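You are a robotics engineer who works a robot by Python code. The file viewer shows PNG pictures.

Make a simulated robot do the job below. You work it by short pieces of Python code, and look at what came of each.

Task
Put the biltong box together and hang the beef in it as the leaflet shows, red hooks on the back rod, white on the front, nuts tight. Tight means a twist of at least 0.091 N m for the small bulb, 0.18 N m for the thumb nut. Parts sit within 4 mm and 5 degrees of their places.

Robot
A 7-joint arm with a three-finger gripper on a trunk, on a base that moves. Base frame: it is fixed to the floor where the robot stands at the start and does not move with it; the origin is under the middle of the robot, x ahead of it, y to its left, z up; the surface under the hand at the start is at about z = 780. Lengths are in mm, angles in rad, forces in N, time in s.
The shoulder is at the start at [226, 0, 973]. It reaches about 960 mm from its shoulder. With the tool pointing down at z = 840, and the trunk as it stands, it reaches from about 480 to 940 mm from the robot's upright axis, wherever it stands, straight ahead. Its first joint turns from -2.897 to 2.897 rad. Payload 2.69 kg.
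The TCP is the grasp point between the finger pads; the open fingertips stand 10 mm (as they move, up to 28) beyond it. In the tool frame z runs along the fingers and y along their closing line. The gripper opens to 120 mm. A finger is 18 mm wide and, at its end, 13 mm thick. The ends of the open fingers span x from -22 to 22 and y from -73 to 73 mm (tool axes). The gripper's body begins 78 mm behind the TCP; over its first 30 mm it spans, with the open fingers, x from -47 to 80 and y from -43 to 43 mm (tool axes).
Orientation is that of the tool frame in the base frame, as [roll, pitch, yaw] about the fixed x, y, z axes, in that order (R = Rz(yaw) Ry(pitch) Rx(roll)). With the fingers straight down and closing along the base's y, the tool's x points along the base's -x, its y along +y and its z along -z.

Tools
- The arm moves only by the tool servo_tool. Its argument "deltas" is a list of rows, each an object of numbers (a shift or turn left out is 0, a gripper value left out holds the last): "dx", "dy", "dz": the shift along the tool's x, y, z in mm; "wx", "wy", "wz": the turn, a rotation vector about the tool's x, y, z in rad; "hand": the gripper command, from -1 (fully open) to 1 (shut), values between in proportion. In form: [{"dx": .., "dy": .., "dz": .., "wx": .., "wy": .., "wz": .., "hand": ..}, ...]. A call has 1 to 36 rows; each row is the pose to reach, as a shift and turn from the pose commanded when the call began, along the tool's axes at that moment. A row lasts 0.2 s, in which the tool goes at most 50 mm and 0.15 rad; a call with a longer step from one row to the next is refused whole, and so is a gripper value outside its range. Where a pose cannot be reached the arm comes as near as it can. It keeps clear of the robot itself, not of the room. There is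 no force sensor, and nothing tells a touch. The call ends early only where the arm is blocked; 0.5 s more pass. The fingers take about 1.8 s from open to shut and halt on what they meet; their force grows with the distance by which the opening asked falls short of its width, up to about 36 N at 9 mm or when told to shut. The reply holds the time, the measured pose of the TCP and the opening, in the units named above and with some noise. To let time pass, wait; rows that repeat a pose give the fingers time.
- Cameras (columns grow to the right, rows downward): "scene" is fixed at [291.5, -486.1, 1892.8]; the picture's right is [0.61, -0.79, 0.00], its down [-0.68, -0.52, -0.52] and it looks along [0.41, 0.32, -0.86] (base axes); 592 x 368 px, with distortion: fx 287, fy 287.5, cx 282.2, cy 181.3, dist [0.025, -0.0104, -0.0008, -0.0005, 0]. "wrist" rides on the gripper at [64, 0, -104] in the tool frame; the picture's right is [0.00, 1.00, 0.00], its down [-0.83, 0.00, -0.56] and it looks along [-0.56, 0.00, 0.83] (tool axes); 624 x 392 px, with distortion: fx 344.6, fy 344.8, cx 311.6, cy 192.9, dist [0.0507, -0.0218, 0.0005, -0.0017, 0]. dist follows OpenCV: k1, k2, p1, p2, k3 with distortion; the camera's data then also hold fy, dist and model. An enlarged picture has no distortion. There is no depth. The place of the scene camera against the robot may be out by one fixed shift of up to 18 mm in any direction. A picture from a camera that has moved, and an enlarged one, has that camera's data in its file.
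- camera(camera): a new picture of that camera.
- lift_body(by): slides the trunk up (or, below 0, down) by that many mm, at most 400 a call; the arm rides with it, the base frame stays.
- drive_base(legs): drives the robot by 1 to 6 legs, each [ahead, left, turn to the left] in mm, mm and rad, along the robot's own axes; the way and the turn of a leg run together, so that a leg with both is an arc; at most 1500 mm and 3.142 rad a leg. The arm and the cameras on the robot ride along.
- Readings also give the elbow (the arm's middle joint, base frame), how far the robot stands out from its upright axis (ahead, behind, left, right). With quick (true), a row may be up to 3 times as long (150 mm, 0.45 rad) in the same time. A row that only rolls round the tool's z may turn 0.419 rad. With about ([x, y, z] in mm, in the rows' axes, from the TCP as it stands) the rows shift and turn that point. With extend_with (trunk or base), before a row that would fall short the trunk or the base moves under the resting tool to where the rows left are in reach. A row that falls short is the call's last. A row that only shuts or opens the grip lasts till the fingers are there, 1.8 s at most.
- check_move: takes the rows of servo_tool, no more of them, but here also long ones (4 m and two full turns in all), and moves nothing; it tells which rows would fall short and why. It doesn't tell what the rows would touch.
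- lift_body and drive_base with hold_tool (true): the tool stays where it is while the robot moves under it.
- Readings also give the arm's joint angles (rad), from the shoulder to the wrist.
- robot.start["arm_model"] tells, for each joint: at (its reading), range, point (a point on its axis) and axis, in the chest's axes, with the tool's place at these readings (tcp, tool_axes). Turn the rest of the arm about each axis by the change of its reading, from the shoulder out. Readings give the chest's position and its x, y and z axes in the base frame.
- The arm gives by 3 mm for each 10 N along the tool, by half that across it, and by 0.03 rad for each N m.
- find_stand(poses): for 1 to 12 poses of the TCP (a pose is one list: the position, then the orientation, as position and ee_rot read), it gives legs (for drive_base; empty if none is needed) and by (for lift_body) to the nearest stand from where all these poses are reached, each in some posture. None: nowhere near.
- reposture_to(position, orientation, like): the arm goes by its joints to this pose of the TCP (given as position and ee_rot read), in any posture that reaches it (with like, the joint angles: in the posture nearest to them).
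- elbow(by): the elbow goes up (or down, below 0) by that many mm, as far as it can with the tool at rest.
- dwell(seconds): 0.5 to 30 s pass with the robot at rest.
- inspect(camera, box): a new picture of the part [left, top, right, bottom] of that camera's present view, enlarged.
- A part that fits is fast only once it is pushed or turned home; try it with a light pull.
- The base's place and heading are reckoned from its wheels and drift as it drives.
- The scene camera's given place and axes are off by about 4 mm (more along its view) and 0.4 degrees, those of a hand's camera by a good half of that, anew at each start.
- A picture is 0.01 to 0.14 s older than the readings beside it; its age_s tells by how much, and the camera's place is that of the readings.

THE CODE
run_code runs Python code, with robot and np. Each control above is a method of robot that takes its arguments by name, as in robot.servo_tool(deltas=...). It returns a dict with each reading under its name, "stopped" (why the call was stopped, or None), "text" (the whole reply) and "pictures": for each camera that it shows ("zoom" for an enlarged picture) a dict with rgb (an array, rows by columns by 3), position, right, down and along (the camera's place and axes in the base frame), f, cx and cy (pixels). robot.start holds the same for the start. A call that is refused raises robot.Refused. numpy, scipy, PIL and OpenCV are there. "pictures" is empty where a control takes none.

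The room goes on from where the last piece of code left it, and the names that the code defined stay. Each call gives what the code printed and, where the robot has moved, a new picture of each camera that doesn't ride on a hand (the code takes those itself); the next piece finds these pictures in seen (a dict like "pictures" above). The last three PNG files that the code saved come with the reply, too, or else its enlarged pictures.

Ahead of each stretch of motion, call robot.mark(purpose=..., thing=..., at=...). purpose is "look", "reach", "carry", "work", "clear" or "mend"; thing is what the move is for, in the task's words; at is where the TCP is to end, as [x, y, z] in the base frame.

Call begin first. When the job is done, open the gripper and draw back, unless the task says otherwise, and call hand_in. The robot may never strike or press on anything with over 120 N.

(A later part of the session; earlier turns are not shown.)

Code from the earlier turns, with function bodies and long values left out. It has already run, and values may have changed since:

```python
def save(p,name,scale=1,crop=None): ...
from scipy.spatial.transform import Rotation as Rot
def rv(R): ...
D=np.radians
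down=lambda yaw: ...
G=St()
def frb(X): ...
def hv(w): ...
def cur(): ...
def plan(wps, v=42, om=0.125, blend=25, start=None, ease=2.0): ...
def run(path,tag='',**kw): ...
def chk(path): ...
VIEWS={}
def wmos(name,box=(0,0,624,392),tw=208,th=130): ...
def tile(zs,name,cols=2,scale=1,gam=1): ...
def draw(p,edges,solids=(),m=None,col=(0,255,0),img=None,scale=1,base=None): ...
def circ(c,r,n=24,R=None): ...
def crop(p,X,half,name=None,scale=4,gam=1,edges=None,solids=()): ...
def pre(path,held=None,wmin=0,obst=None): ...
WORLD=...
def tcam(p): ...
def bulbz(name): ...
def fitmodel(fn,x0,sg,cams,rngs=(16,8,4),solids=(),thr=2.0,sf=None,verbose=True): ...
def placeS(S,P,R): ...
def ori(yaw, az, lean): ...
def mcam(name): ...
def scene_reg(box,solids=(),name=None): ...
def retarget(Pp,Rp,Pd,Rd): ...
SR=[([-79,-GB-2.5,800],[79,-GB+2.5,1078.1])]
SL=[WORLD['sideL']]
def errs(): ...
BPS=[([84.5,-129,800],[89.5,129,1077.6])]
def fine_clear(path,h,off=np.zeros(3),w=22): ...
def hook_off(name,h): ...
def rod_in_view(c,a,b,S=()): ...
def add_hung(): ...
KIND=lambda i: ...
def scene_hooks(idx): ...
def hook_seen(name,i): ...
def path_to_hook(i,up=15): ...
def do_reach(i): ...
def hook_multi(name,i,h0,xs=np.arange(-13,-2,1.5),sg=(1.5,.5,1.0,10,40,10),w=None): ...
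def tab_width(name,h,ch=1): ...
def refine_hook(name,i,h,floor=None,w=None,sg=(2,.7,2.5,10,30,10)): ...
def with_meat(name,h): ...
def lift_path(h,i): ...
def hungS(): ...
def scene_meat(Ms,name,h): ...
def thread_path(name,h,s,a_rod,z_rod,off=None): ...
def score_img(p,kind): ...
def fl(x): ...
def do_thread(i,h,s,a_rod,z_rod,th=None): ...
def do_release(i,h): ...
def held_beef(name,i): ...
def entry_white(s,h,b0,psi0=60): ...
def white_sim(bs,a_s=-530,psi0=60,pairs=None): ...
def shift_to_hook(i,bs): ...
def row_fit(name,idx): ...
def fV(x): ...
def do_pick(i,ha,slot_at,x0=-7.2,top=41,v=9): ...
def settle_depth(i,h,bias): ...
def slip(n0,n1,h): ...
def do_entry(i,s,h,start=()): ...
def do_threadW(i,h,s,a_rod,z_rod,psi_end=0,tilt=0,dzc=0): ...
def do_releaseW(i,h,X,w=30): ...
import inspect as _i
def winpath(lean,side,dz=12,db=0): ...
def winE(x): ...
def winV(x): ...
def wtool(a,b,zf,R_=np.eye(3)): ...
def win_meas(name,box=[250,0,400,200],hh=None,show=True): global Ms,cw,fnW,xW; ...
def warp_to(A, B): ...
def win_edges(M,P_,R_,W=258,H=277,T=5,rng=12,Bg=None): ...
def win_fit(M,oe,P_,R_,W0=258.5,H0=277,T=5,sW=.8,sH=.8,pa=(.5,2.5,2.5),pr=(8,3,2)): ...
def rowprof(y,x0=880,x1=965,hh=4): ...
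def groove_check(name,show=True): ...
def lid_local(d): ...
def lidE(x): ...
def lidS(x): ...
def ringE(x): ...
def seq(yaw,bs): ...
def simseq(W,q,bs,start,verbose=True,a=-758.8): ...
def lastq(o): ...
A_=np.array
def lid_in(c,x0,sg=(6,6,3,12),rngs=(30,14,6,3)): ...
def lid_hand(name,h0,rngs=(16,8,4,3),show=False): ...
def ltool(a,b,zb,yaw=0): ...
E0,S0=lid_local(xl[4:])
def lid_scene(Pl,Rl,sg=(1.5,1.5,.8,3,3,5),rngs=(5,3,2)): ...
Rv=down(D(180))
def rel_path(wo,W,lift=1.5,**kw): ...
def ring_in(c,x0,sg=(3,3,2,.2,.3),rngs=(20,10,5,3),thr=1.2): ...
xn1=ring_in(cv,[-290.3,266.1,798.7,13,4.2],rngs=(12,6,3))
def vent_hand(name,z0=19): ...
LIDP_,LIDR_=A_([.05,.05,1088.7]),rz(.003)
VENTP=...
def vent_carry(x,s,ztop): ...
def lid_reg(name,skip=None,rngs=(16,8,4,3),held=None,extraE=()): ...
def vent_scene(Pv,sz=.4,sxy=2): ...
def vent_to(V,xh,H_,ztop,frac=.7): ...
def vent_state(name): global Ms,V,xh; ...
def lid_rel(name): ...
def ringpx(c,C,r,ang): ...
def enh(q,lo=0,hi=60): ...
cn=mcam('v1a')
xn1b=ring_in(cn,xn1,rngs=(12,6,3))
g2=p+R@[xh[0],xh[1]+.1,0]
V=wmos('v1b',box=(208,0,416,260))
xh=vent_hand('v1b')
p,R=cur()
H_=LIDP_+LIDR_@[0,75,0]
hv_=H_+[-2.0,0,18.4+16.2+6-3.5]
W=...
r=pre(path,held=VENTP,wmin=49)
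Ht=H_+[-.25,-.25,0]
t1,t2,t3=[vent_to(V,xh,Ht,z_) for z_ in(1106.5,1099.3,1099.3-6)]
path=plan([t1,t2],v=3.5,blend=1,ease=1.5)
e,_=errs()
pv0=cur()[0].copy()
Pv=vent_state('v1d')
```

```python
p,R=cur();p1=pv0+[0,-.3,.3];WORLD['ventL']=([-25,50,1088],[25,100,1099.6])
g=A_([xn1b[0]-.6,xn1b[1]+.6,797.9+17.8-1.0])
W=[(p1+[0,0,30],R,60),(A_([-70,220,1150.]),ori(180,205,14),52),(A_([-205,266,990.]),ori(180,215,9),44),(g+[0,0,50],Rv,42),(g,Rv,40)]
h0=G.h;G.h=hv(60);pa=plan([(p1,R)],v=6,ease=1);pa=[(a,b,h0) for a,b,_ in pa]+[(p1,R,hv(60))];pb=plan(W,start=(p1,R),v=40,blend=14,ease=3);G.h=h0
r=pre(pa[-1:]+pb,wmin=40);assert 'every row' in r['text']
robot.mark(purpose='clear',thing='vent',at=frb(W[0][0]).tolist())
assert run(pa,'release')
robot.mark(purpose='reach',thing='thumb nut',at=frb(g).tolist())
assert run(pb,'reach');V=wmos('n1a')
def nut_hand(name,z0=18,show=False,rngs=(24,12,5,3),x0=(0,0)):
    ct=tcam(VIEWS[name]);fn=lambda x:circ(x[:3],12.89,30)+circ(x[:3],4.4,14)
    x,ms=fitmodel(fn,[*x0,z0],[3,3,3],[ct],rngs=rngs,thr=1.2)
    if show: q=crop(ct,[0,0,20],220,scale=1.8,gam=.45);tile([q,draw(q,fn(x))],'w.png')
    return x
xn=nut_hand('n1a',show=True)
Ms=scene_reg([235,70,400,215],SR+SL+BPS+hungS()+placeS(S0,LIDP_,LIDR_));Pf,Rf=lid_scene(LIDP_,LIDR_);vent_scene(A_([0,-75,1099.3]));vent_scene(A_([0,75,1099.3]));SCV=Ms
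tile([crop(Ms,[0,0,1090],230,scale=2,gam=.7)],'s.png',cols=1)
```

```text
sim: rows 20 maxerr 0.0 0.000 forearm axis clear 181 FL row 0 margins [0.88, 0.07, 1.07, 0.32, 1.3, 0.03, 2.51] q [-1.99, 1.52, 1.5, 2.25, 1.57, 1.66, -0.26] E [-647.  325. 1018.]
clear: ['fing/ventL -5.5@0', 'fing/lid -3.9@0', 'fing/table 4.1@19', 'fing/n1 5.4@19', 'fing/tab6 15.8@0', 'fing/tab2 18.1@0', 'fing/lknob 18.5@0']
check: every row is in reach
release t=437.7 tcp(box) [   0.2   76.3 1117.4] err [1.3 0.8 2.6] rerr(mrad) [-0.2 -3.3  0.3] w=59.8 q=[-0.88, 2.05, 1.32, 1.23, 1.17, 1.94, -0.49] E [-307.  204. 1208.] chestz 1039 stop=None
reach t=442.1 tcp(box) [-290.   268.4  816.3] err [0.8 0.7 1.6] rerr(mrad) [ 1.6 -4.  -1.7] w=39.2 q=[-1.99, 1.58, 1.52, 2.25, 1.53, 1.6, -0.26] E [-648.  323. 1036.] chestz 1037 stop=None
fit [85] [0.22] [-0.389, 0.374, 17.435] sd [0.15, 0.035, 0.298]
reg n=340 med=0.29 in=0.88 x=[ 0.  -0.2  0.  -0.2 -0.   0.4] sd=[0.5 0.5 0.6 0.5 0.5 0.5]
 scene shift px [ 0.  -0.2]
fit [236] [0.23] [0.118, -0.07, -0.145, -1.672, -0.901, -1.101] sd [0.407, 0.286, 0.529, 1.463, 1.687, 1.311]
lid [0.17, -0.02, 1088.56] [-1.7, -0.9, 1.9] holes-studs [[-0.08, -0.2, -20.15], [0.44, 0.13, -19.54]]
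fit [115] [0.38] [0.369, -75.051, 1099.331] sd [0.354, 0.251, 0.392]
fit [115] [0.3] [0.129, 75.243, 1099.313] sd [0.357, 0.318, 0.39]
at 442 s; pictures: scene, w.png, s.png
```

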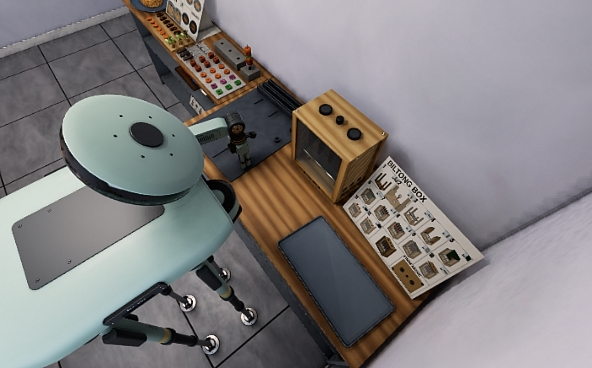

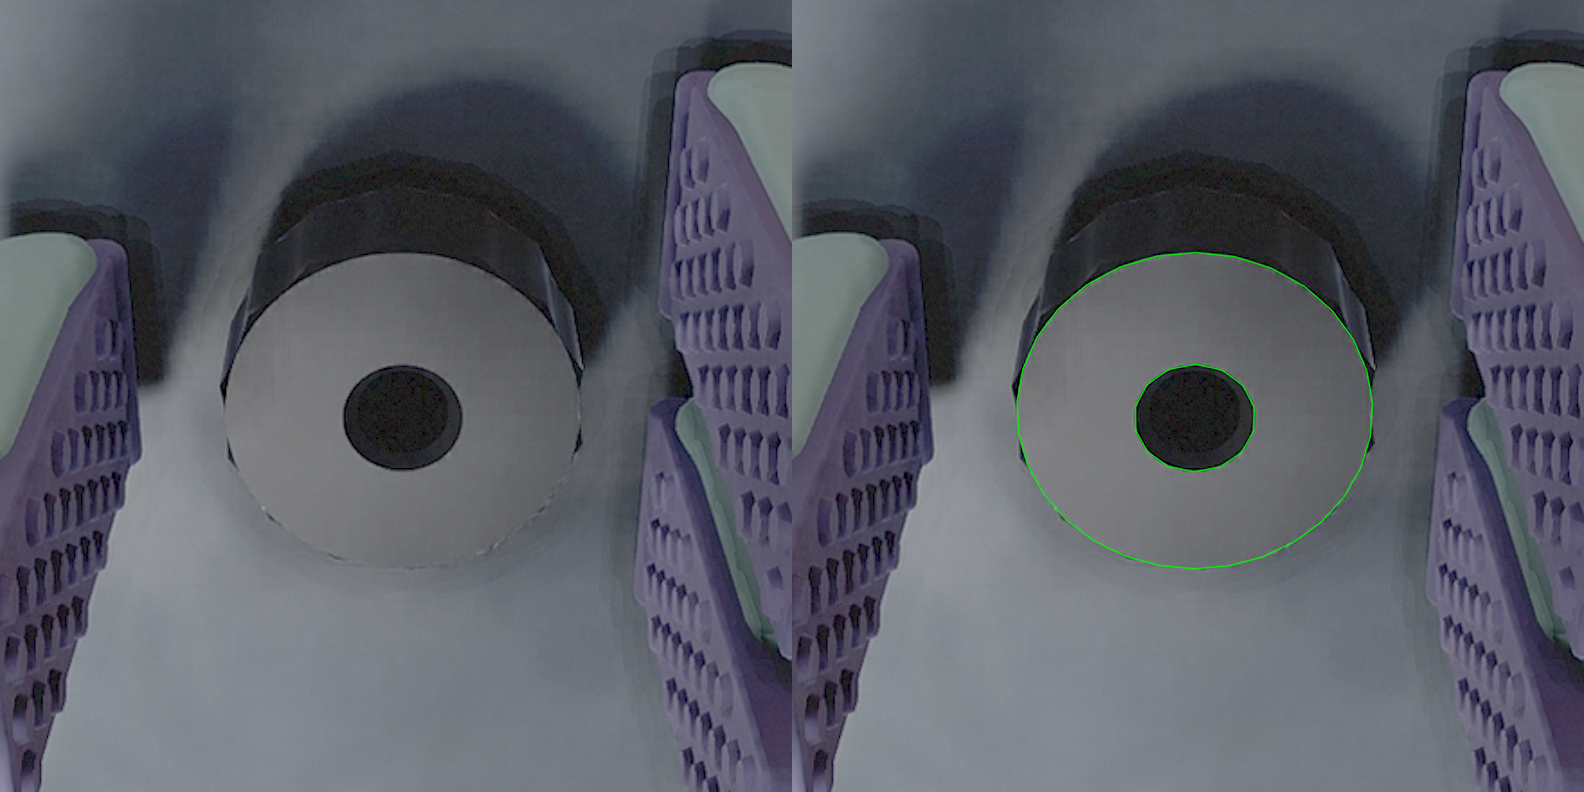

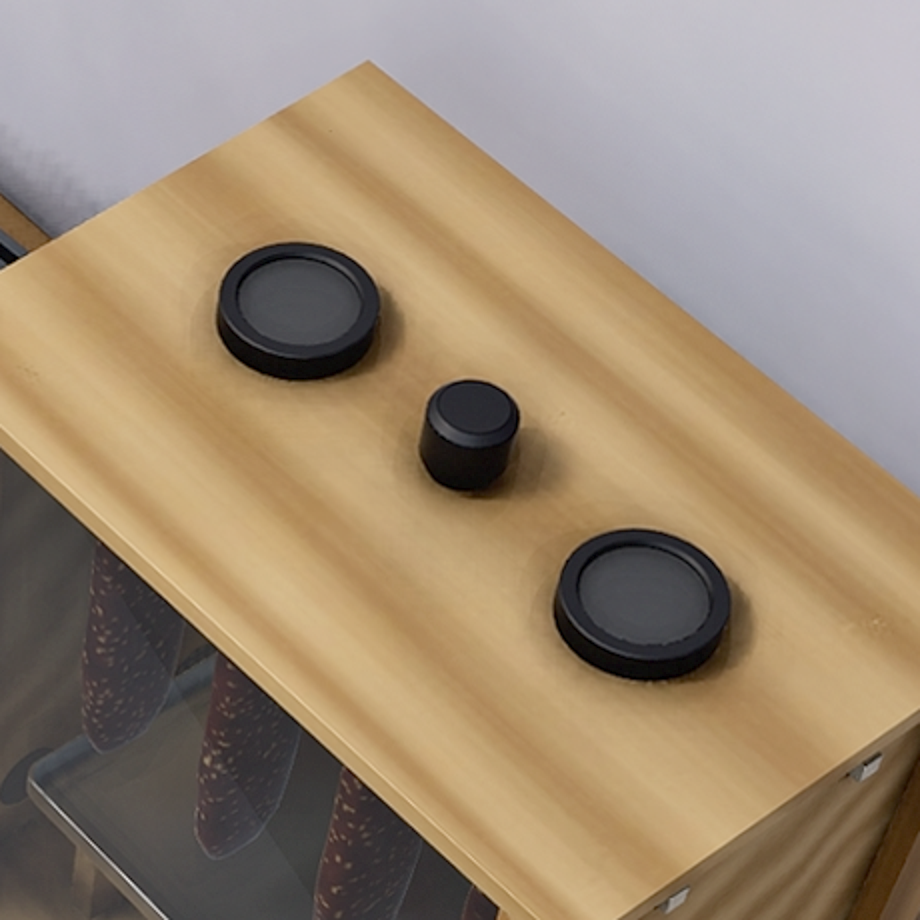

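```python
p,R=cur();assert run([(p,R,hv(21))],'grasp');V=wmos('n1b',box=(208,0,416,260));xn=nut_hand('n1b',show=True)
WORLD.pop('n1');STF=A_([-87,137.1,1099.4]);STB=A_([87,-137.1,1099.4])
NUTP=np.array([[r_*np.cos(t),r_*np.sin(t),z_] for r_,z_ in((13.3,17.5),(13.3,29.5),(8,33.7)) for t in np.linspace(0,6.28,12)])
Y0=312;hov=STF+[-1.8,.5,5+16.2+xn[2]-3.2]
W=[(p+[0,0,45],R),(A_([-205,262,990.]),ori(225,215,9)),(A_([-110,205,1150.]),ori(275,205,12)),(hov+[0,8,16],ori(Y0-4,205,2)),(hov,down(D(Y0)))]
path=plan(W,v=40,om=.14,blend=14,ease=3);r=pre(path,held=NUTP,wmin=25);print(len(path))
```

```text
grasp t=442.9 tcp(box) [-290.   268.4  816.3] err [0.8 0.7 1.6] rerr(mrad) [ 1.6 -4.  -1.7] w=26.6 q=[-1.99, 1.58, 1.52, 2.25, 1.53, 1.6, -0.26] E [-648.  323. 1036.] chestz 1037 stop=None
fit [72] [0.19] [-0.282, 0.092, 17.354] sd [0.174, 0.041, 0.335]
sim: rows 21 maxerr 0.0 0.000 forearm axis clear 201 FL row 6 margins [0.87, 0.0, 1.06, 0.32, 1.35, 0.11, 0.27] q [-1.24, 2.16, 1.26, 1.48, 0.98, 1.88, -2.73] E [-408.  250. 1241.]
clear: ['held/table 0.2@0', 'held/studF 2.6@20', 'fing/table 5.9@0', 'fing/studF 10.5@20', 'held/lid 12.2@20', 'fing/lid 17.9@20', 'held/FL 20.6@20']
check: every row is in reach
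21
at 443 s; pictures: scene, w.png
```

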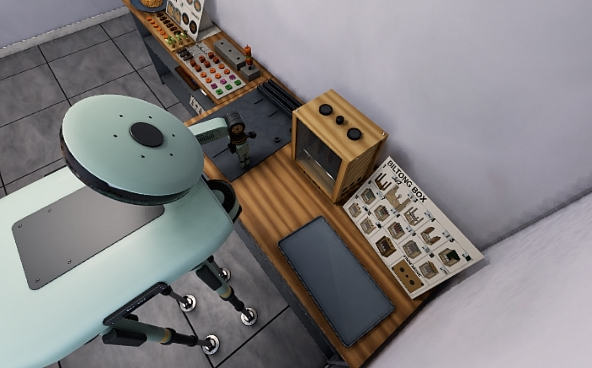

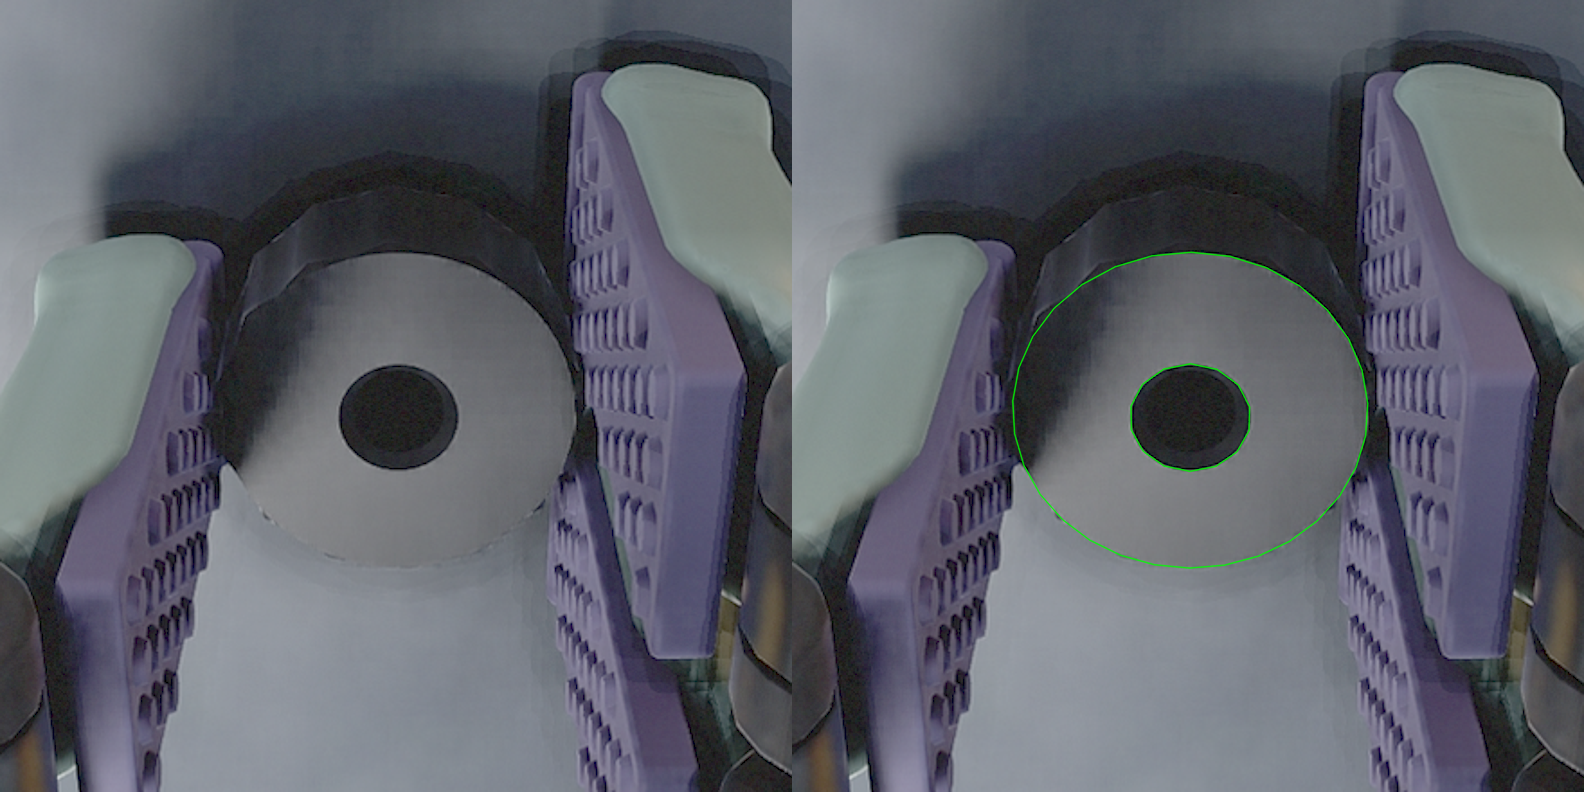

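```python
pe=hov+[0,0,-14];rr=[(pe,down(D(Y0)),hv(21))]+[(pe,down(D(y)),hv(21)) for y in np.linspace(Y0,-12,15)[1:]]
r=pre(path+rr,wmin=25)
assert 'every row' in r['text']
robot.mark(purpose='carry',thing='thumb nut',at=frb(STF+[0,0,30]).tolist());assert run(path,'carry');G.yaw=D(Y0)
VE=sum([circ([.25,s*75.1,1099.35],24.62,30)+circ([.25,s*75.1,1099.35],20.13,24) for s in(-1,1)],[])
E0full=list(E0);E0=E0full[:12]+[e for e in E0full[12:] if not(abs(abs(e[0][1])-75)<22 and abs(e[0][0])<22 and e[0][2]==0)]
def nut_state(name,ST,rngs=(14,7,3),show=True):
    global V,xn,Ms,cN
    V=wmos(name);xn=nut_hand(name,z0=xn[2],rngs=(14,7,3));cN,E,S=lid_reg(name,held=[([-15,-15,xn[2]],[15,15,xn[2]+14])],rngs=rngs,extraE=VE);Pn=V['tP']+V['tR']@xn
    print('nut top - stud',np.round(Pn-ST,2).tolist(),'tilt',np.round(rv(V['tR']@down(G.yaw).T)*1000,1).tolist())
    Ms=scene_reg([270,50,400,215],SR+SL+BPS+hungS()+placeS(S0,LIDP_,LIDR_))
    if show: save(draw(cN,E+circ(ST,3,12),S),'w.png',.7);tile([draw(crop(Ms,ST+[0,0,5],50,scale=8,gam=.6),circ(Pn,12.9,24)+circ(Pn,4.4,12))],'s.png',cols=1)
    return Pn
Pn=nut_state('n1c',STF)
```

```text
sim: rows 36 maxerr 0.0 0.000 forearm axis clear 201 FL row 6 margins [0.87, 0.0, 1.06, 0.32, 1.35, 0.0, 0.18] q [-1.18, 1.98, 1.12, 1.52, 1.14, 2.01, 2.83] E [-382.  270. 1191.]
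clear: ['fing/lid 3.9@21', 'fing/table 5.9@0', 'fing/studF 6.5@33', 'fing/FL 12.3@21', 'fing/sideL 14.7@21', 'fing/window 14.8@24', 'fing/tab7 33.3@27']
check: every row is in reach
carry t=447.6 tcp(box) [ -89.5  137.1 1138.6] err [-0.7 -0.5  3.8] rerr(mrad) [-5.6 -4.2 -0.5] w=26.6 q=[-1.22, 2.1, 1.19, 1.48, 1.04, 1.94, -2.76] E [-397.  255. 1222.] chestz 1038 stop=None
fit [64] [0.33] [-0.274, 0.118, 17.388] sd [0.207, 0.048, 0.368]
reg n=843 med=0.55 in=0.73 x=[ 0.1  1.1  2.5 -9.8 -5.4 -0.5] sd=[0.1 0.1 0.1 0.5 0.4 0.3]
 true tool [ -88.1  137.6 1137.9] true-cmd [0.7 0.  3.2] [-9.8 -5.4 -0.5] true-meas [ 1.3  0.6 -0.7] [-4.2 -1.1  0. ]
nut top - stud [-0.78, 0.25, 21.14] tilt [-9.8, -5.4, -0.5]
reg n=345 med=0.29 in=0.85 x=[ 0.2 -0.1 -0.  -0.1 -0.1  0.4] sd=[0.5 0.5 0.6 0.5 0.5 0.5]
 scene shift px [-0.2  0. ]
at 448 s; pictures: scene, w.png, s.png
```

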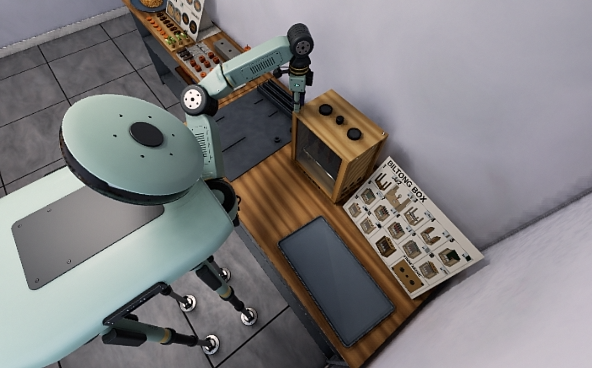

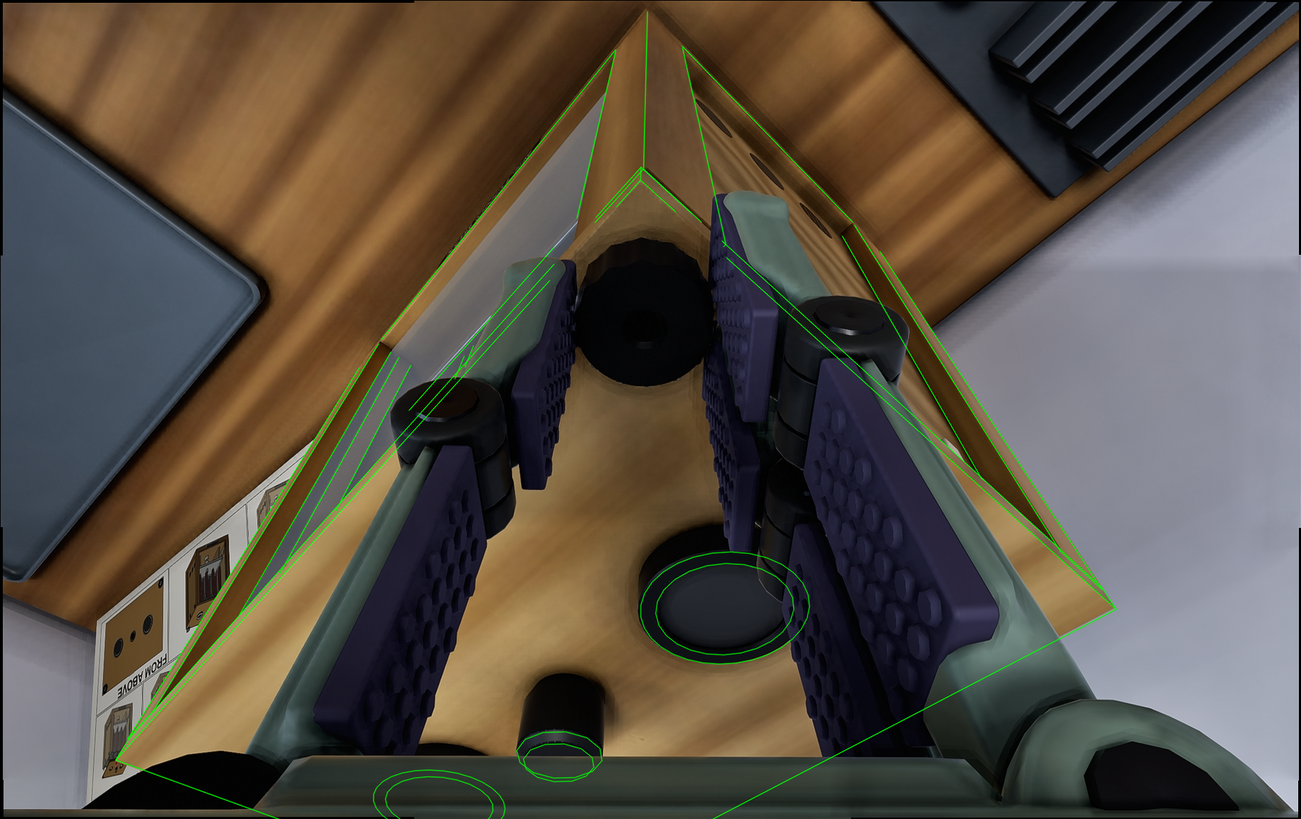

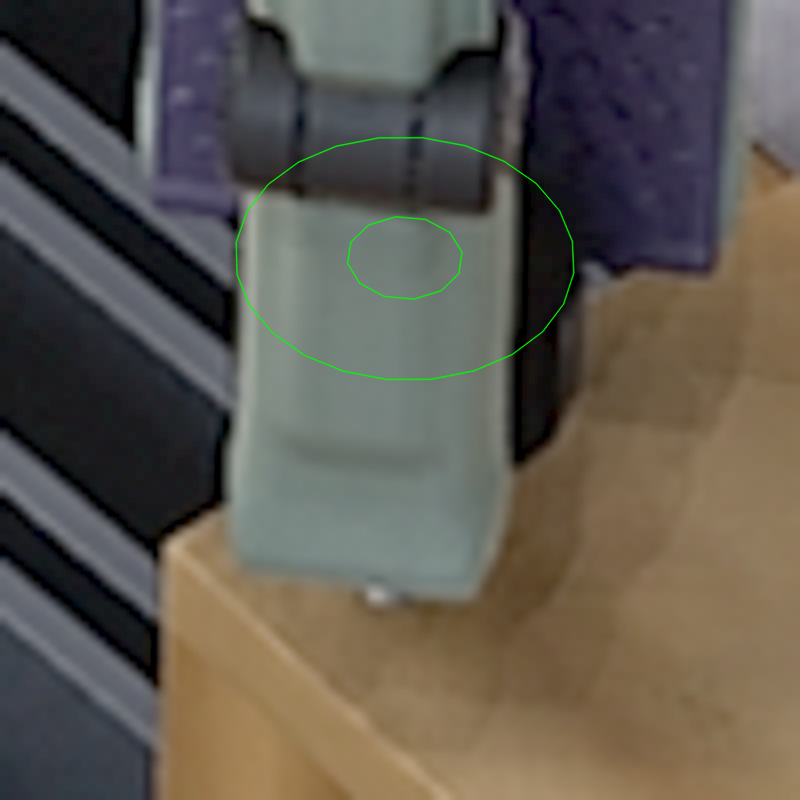

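```python
def nut_to(ST,dz,frac=.6):
    Pn=V['tP']+V['tR']@xn;w=rv(V['tR']@down(G.yaw).T)*[1,1,0]*frac
    return retarget(Pn,Rot.from_rotvec(w).as_matrix(),ST+[0,0,dz],np.eye(3))
path=plan([nut_to(STF,17.5),nut_to(STF,12.2)],v=2.5,blend=.8,ease=1.5);assert run(path,'set');Pn=nut_state('n1d',STF)
```

```text
set t=449.1 tcp(box) [ -87.5  138.1 1129.3] err [0.5 0.9 3.5] rerr(mrad) [-4.8 -1.4 -1.5] w=26.6 q=[-1.22, 2.09, 1.2, 1.5, 1.05, 1.93, -2.77] E [-398.  259. 1222.] chestz 1038 stop=None
fit [62] [0.29] [-0.326, 0.097, 17.511] sd [0.203, 0.048, 0.363]
reg n=815 med=0.53 in=0.73 x=[ 0.5  1.7  2.1 -9.1 -2.2 -2. ] sd=[0.1 0.1 0.1 0.5 0.4 0.3]
 true tool [ -87.3  138.  1128.5] true-cmd [0.6 0.7 2.6] [-9.1 -2.2 -2. ] true-meas [ 0.1 -0.2 -0.8] [-4.3 -0.8 -0.5]
nut top - stud [-0.07, 0.64, 11.55] tilt [-3.2, 1.0, -2.1]
reg n=348 med=0.27 in=0.85 x=[ 0.2 -0.1 -0.1 -0.1 -0.1  0.3] sd=[0.5 0.5 0.6 0.5 0.5 0.5]
 scene shift px [-0.3  0. ]
at 449 s; pictures: scene, w.png, s.png
```

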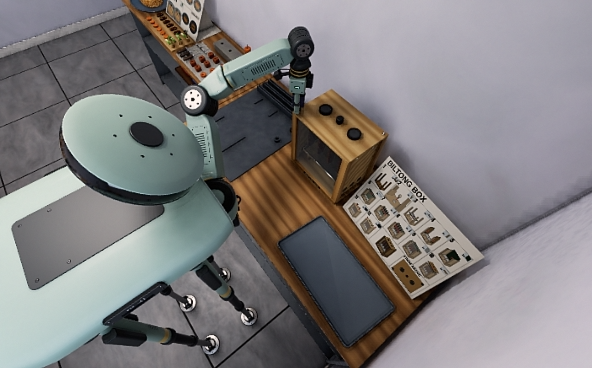

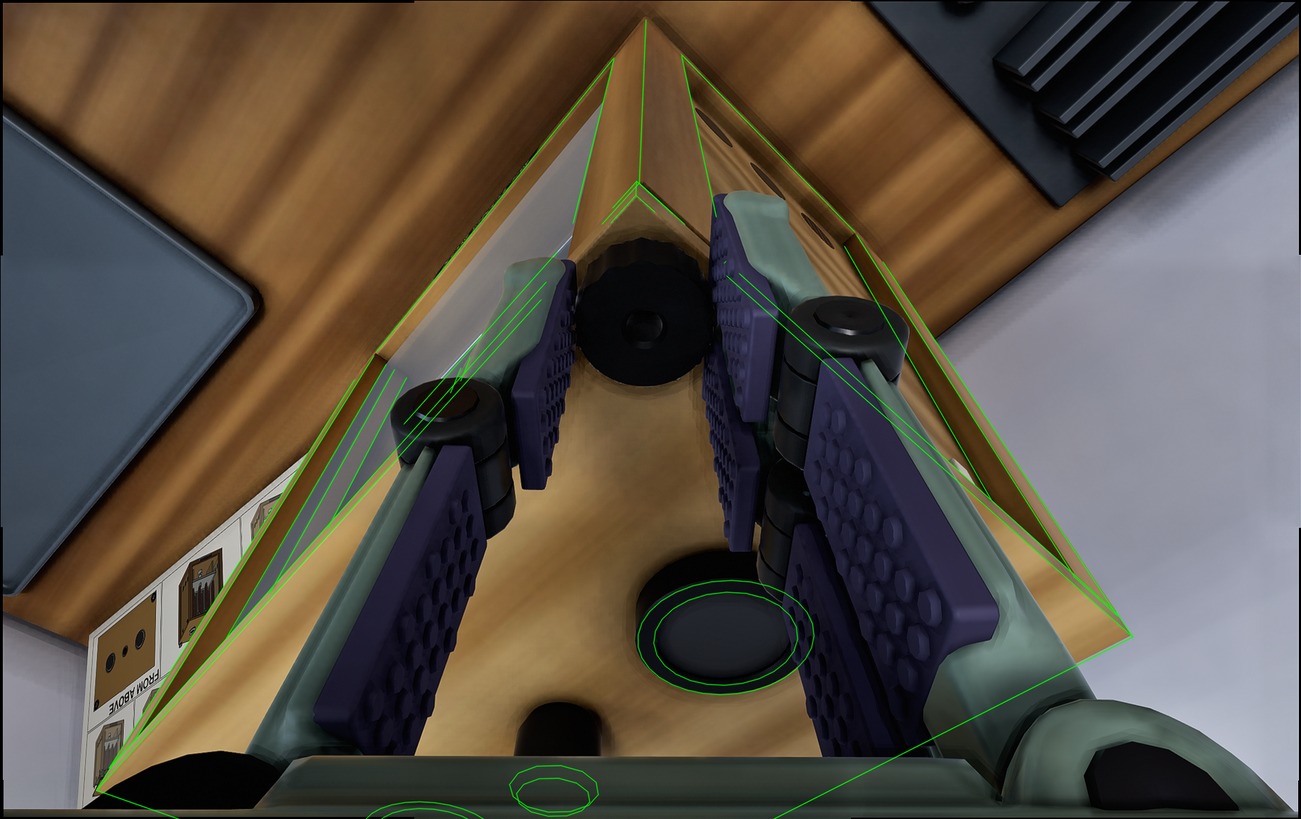

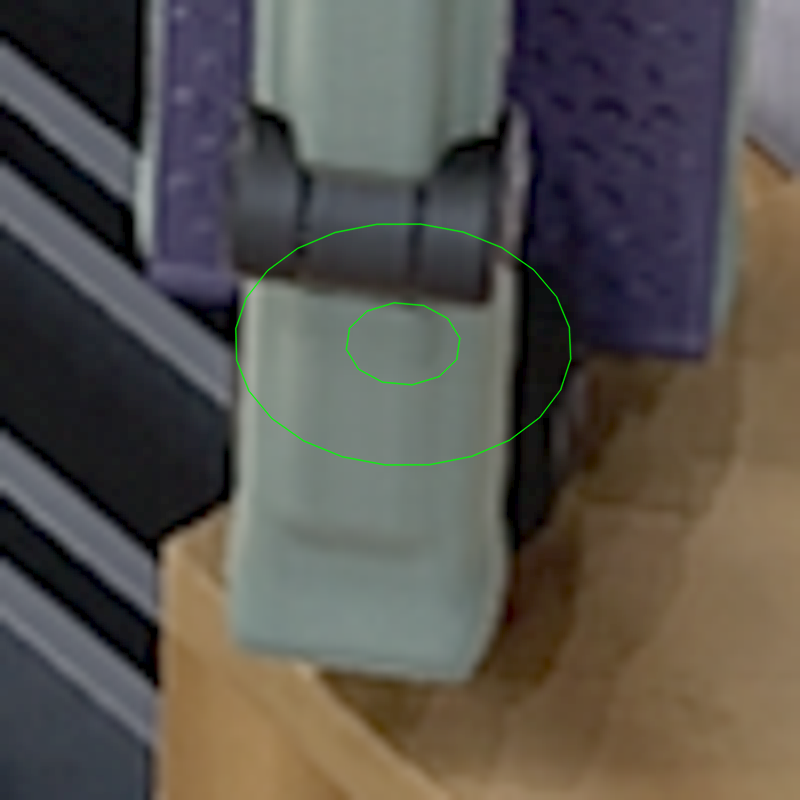

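```python
p,R=cur();path=plan([(p+[0,-.4,-4],R)],v=2,ease=1);assert run(path,'set');Pn=nut_state('n1e',STF,show=False);save(crop(tcam(V),[0,0,20],220,scale=1.8,gam=.45),'w.png')
```

```text
set t=449.9 tcp(box) [ -87.9  139.7 1127.7] err [0.1 2.8 5.9] rerr(mrad) [-3.3 -3.1 -1.5] w=26.6 q=[-1.22, 2.09, 1.21, 1.5, 1.05, 1.92, -2.77] E [-400.  257. 1222.] chestz 1038 stop=None
fit [56] [0.35] [-0.401, 0.076, 17.733] sd [0.226, 0.05, 0.397]
reg n=833 med=0.57 in=0.72 x=[ 0.6  2.4  5.2 -8.9 -3.4 -2.6] sd=[0.1 0.1 0.1 0.5 0.4 0.3]
 true tool [ -87.2  138.2 1127.6] true-cmd [0.8 1.3 5.8] [-8.9 -3.4 -2.6] true-meas [ 0.7 -1.5 -0.1] [-5.6 -0.4 -1. ]
nut top - stud [0.17, 0.8, 10.47] tilt [-3.1, -0.2, -2.6]
reg n=339 med=0.24 in=0.87 x=[ 0.2 -0.  -0.1 -0.1 -0.1  0.2] sd=[0.5 0.5 0.6 0.5 0.5 0.5]
 scene shift px [-0.3  0.1]
at 450 s; pictures: scene, w.png
```

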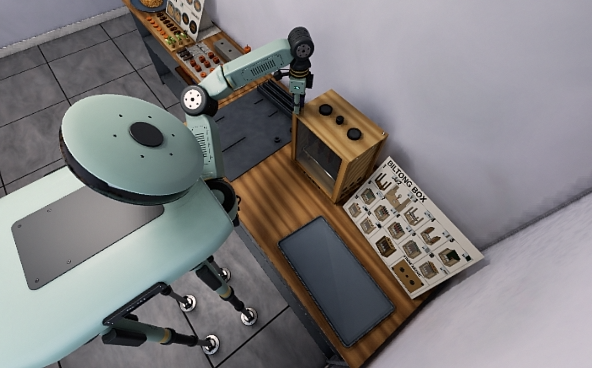

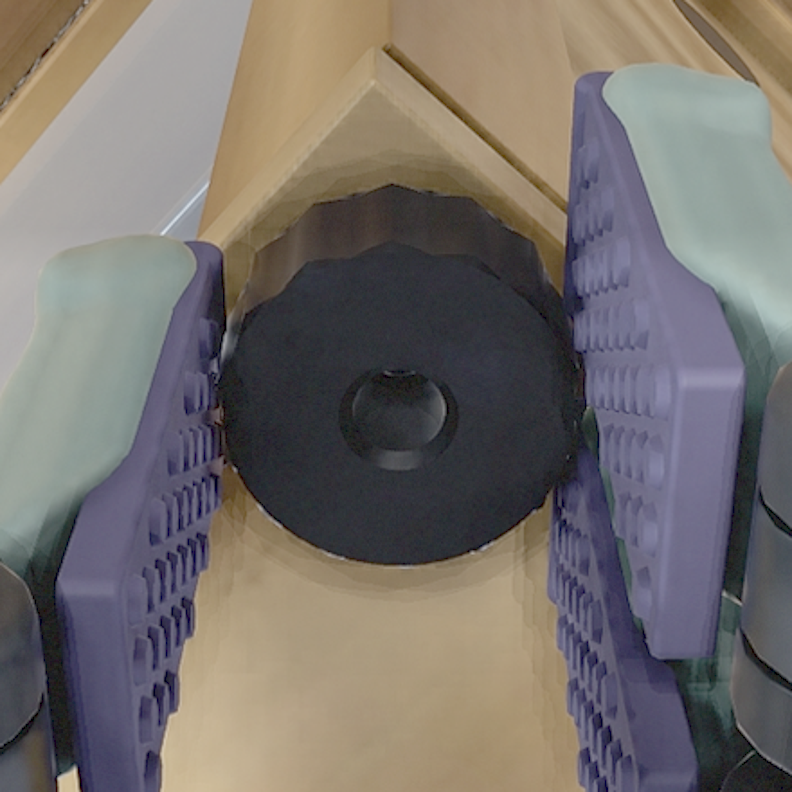

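```python
RT=cur()[1]@down(G.yaw).T;print(rv(RT)*1000,cur()[0])
def nrows(C,z0,z1,y0,y1,h,off=(0,0),step=.40):
    L=abs(y1-y0);n=int(np.ceil(L/step))+1;w=np.ones(n);w[0]=w[-1]=.5;s=np.cumsum(w)/w.sum();out=[]
    for t in s:
        R_=RT@down(y0+(y1-y0)*t);out.append((A_([C[0],C[1],z0+(z1-z0)*t])-R_@[off[0],off[1],0],R_,h))
    return out
CN=A_([-87.55,137.1]);z=cur()[0][2];Y1=-12
path=nrows(CN,z,z-.5,D(Y0),D(Y1),hv(21),off=xn[:2]);r=chk(path);print(len(path))
robot.mark(purpose='work',thing='thumb nut',at=frb(A_([*CN,1123])).tolist())
assert run(path,'turn');G.yaw=D(Y1);Pn=nut_state('n1f',STF,show=True)
```

```text
[ 5.9  3.2 -0. ] [ -88.   136.9 1121.8]
check: every row is in reach
16
turn t=453.5 tcp(box) [ -87.1  136.7 1125.9] err [ 0.8 -0.4  4.6] rerr(mrad) [ 1.  -2.6  2.2] w=26.6 q=[-1.18, 1.99, 1.12, 1.5, 1.14, 2.01, 2.83] E [-381.  268. 1197.] chestz 1038 stop=None
fit [61] [0.27] [-0.43, 0.078, 17.31] sd [0.219, 0.05, 0.389]
reg n=665 med=0.47 in=0.79 x=[ 0.1  0.   5.2 -1.1 -4.2  1.2] sd=[0.1 0.1 0.1 0.5 0.4 0.4]
 true tool [ -87.5  137.1 1126.8] true-cmd [0.5 0.  5.5] [-1.1 -4.2  1.2] true-meas [-0.3  0.4  0.9] [-2.  -1.6 -0.9]
nut top - stud [0.0, 0.08, 10.07] tilt [4.8, -1.0, 1.3]
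reg n=341 med=0.25 in=0.88 x=[ 0.2 -0.  -0.1 -0.1 -0.1  0.1] sd=[0.5 0.5 0.6 0.5 0.5 0.5]
 scene shift px [-0.3  0.1]
at 454 s; pictures: scene, w.png, s.png
```

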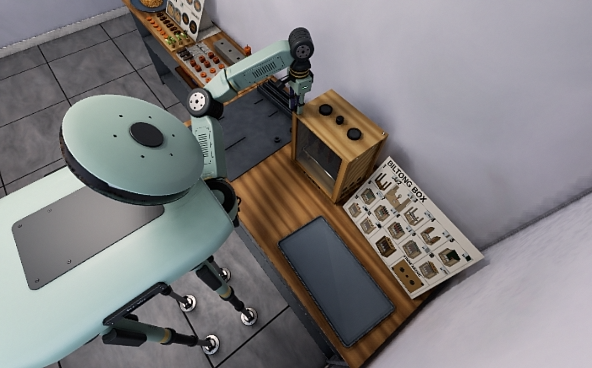

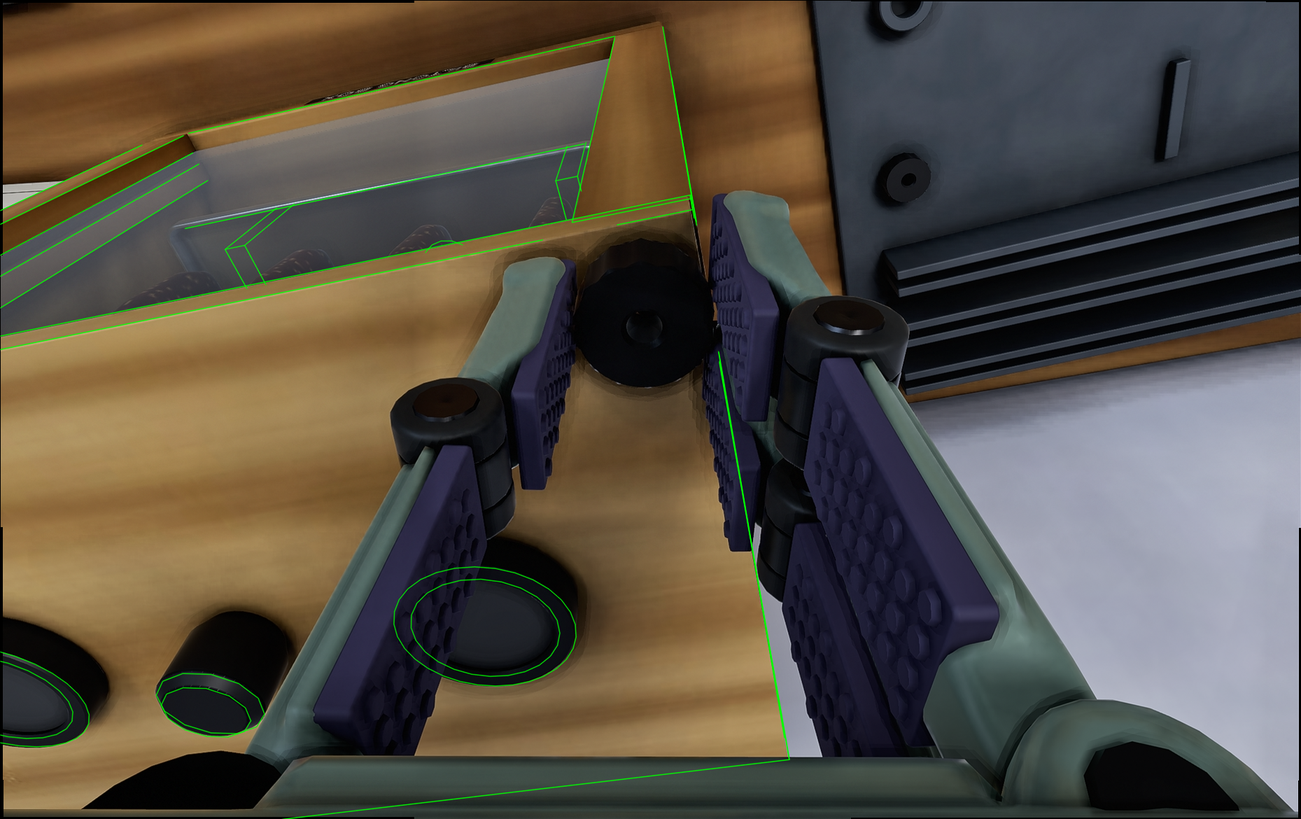

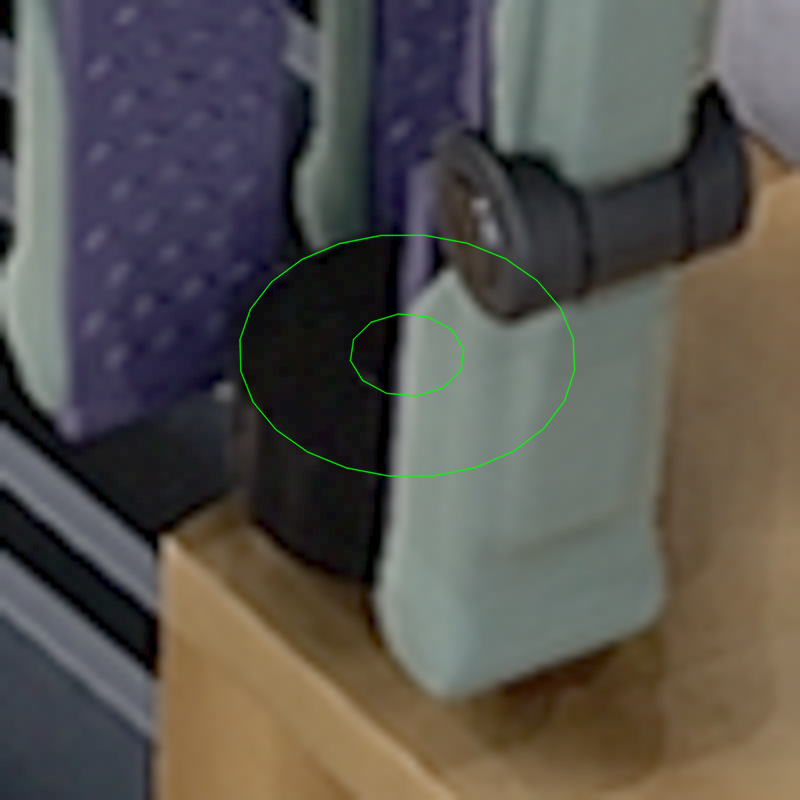

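```python
def nstroke(C,zg,ask,y0,y1,feed=.9,wo=34,pic=None):
    p,R=cur();ho,hg=hv(wo),hv(ask)
    back=[(p,R,ho)]+nrows(C,p[2],zg,G.yaw,D(y0),ho);back+=[(back[-1][0],back[-1][1],hg)]
    fwd=nrows(C,zg,zg-feed,D(y0),D(y1),hg)
    if pic: assert run(back,'back');G.yaw=D(y0);wmos(pic,box=(208,0,416,260));assert run(fwd,'turn')
    else: assert run(back+fwd,'turn')
    G.yaw=D(y1)
def nut_brief(name,ST):
    global V,xn
    V=wmos(name);xn=nut_hand(name,z0=xn[2],rngs=(20,10,5,3));c,E,S=lid_reg(name,held=[([-15,-15,xn[2]],[15,15,xn[2]+14])],rngs=(12,6,3),extraE=VE);Pn=V['tP']+V['tR']@xn
    lag=rv(V['tR']@cur()[1].T)[2]*1000;print('>>',name,'nut top - stud',np.round(Pn-ST,2).tolist(),'in hand',np.round(xn,2).tolist(),'lag %.1f'%lag);return Pn-ST,lag
xn[2]=15
for k in (2,3,4):
    nstroke(CN,1121.6-.3*(k-2),22.5,Y0,Y1);d,lag=nut_brief('n1s%d'%k,STF)
    if lag>7: break
tile([crop(tcam(VIEWS['n1s%d'%j]),[0,0,18],160,scale=1.6,gam=.45) for j in range(2,k+1)],'w.png',cols=3)
```

```text
turn t=461.8 tcp(box) [ -88.4  136.8 1122.8] err [-0.8 -0.3  2.1] rerr(mrad) [-1.6 -5.2  1.2] w=26.6 q=[-1.18, 1.98, 1.11, 1.51, 1.15, 2.01, 2.82] E [-378.  270. 1193.] chestz 1038 stop=None
fit [60] [0.27] [-0.25, 0.033, 15.2] sd [0.207, 0.047, 0.357]
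reg n=656 med=0.44 in=0.78 x=[-0.2  0.1  2.6 -2.2 -4.8  2.1] sd=[0.1 0.1 0.1 0.5 0.4 0.4]
 true tool [ -87.2  137.1 1123.6] true-cmd [ 0.4 -0.   2.9] [-2.2 -4.8  2.1] true-meas [1.2 0.3 0.9] [-0.6  0.3  0.9]
>> n1s2 nut top - stud [0.09, 0.01, 9.03] in hand [-0.25, 0.03, 15.2] lag 2.1
turn t=470.1 tcp(box) [ -88.4  136.9 1123. ] err [-0.8 -0.2  2.6] rerr(mrad) [-1.6 -5.2 -2.8] w=26.1 q=[-1.18, 1.98, 1.11, 1.51, 1.15, 2.01, 2.83] E [-380.  270. 1192.] chestz 1038 stop=None
fit [58] [0.4] [-0.154, -0.004, 16.201] sd [0.231, 0.056, 0.408]
reg n=661 med=0.49 in=0.76 x=[-0.2  0.4  3.1 -2.8 -5.6 -1.7] sd=[0.1 0.1 0.1 0.5 0.4 0.4]
 true tool [ -87.2  137.1 1123.9] true-cmd [ 0.4 -0.   3.5] [-2.8 -5.6 -1.7] true-meas [1.2 0.2 0.9] [-1.2 -0.4  1.1]
>> n1s3 nut top - stud [-0.01, 0.01, 8.26] in hand [-0.15, -0.0, 16.2] lag -1.7
turn t=478.3 tcp(box) [ -88.4  136.8 1122.5] err [-0.8 -0.3  2.4] rerr(mrad) [ 1.8 -3.8  2.2] w=26.3 q=[-1.18, 1.99, 1.12, 1.51, 1.14, 2.01, 2.83] E [-383.  268. 1193.] chestz 1038 stop=None
fit [58] [0.37] [-0.178, 0.041, 16.514] sd [0.235, 0.053, 0.419]
reg n=648 med=0.44 in=0.80 x=[-0.2  0.   2.8 -1.  -5.5  1.1] sd=[0.1 0.1 0.1 0.5 0.4 0.4]
 true tool [ -87.2  137.1 1123.2] true-cmd [ 0.3 -0.   3.1] [-1.  -5.5  1.1] true-meas [1.2 0.3 0.8] [-2.8 -1.6 -1.1]
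>> n1s4 nut top - stud [0.01, 0.07, 7.33] in hand [-0.18, 0.04, 16.51] lag 1.1
at 478 s; pictures: scene, w.png
```

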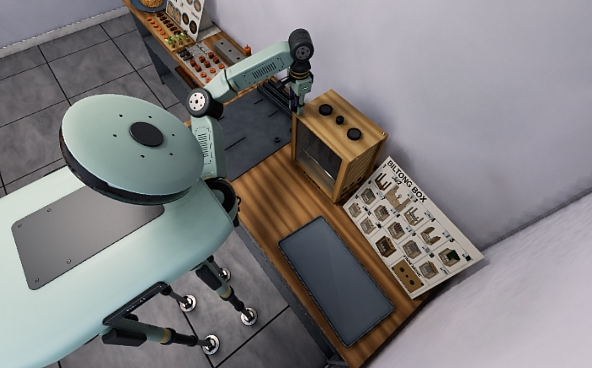

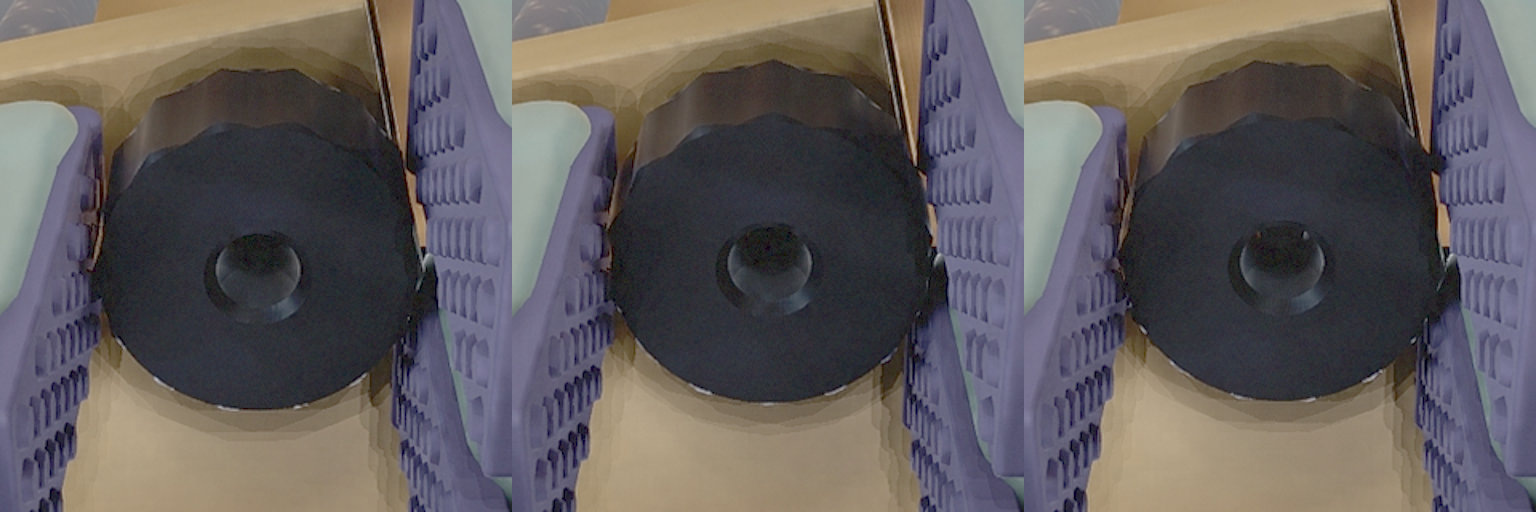

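```python
for k in (5,6,7):
    nstroke(CN,1120.7-.4*(k-5),23.0,Y0,Y1,pic='n1p%d'%k);dprev=d;d,lag=nut_brief('n1s%d'%k,STF)
    if lag>6 or dprev[2]-d[2]<.45: break
tile([crop(tcam(VIEWS[n%j]),[0,0,18],160,scale=1.6,gam=.45) for n in('n1p%d','n1s%d') for j in range(5,k+1)],'w.png',cols=k-4)
```

```text
back t=482.9 tcp(box) [ -88.2  136.7 1123.3] err [-0.7 -0.4  2.6] rerr(mrad) [-0.4 -1.8  4.5] w=26.3 q=[-1.24, 2.11, 1.24, 1.51, 1.02, 1.89, -2.76] E [-403.  257. 1227.] chestz 1038 stop=None
turn t=486.5 tcp(box) [ -88.1  136.7 1122.4] err [-0.5 -0.4  2.6] rerr(mrad) [-1.7 -1.   1.2] w=26.0 q=[-1.18, 1.99, 1.12, 1.51, 1.14, 2.01, 2.83] E [-380.  265. 1193.] chestz 1038 stop=None
fit [61] [0.48] [0.346, 0.047, 16.475] sd [0.249, 0.054, 0.44]
reg n=646 med=0.43 in=0.80 x=[ 0.7  0.1  3.4 -2.9  0.1  2.1] sd=[0.1 0.1 0.1 0.5 0.4 0.4]
 true tool [ -86.8  137.  1123.2] true-cmd [ 0.7 -0.1  3.4] [-2.9  0.1  2.1] true-meas [1.2 0.3 0.8] [-1.2  1.1  0.9]
>> n1s5 nut top - stud [-0.2, 0.09, 7.36] in hand [0.35, 0.05, 16.47] lag 2.1
at 487 s; pictures: scene, w.png
```

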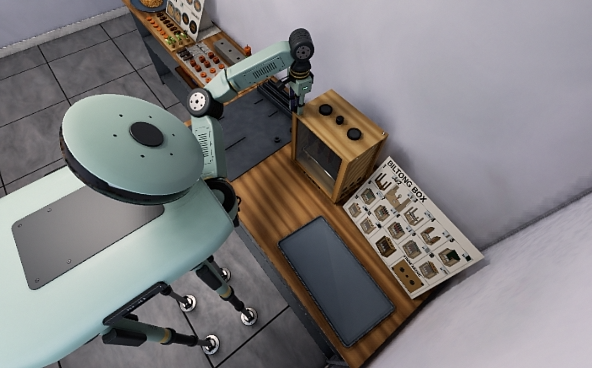

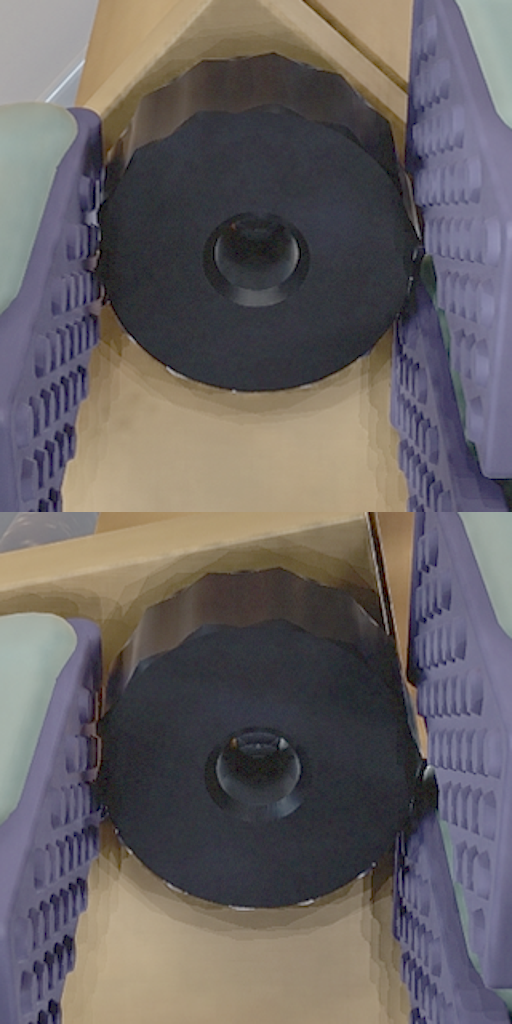

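```python
def nut_z(name,ST,z0,verbose=False):
    c=VIEWS[name]['cam'];fn=lambda x:circ(ST+x[:3],12.89,30)+circ(ST+x[:3],4.4,14)+circ(ST+x[:3]-[0,0,1],3.3,12)
    x,ms=fitmodel(lambda x:fn(x)[:44],[0,0,z0],[.08,.08,3],[c],rngs=(10,5,3),thr=1.0,verbose=verbose);return x
names=['n1e','n1f','n1s2','n1s3','n1s4','n1s5']
ims=[]
for n,z0 in zip(names,(10.7,10,9,8.2,7.3,6.8)):
    x=nut_z(n,STF,z0);print(n,np.round(x,2));q=enh(crop(VIEWS[n]['cam'],STF+x,45,scale=5.5),0,45);ims.append(q)
tile(ims,'w.png',cols=3)
```

```text
n1e [0.  0.  9.7]
n1f [ 0.   0.1 10.1]
n1s2 [0.  0.  9.2]
n1s3 [0.  0.  8.2]
n1s4 [0.  0.  7.3]
n1s5 [0. 0. 7.]
at 487 s; pictures: w.png
```

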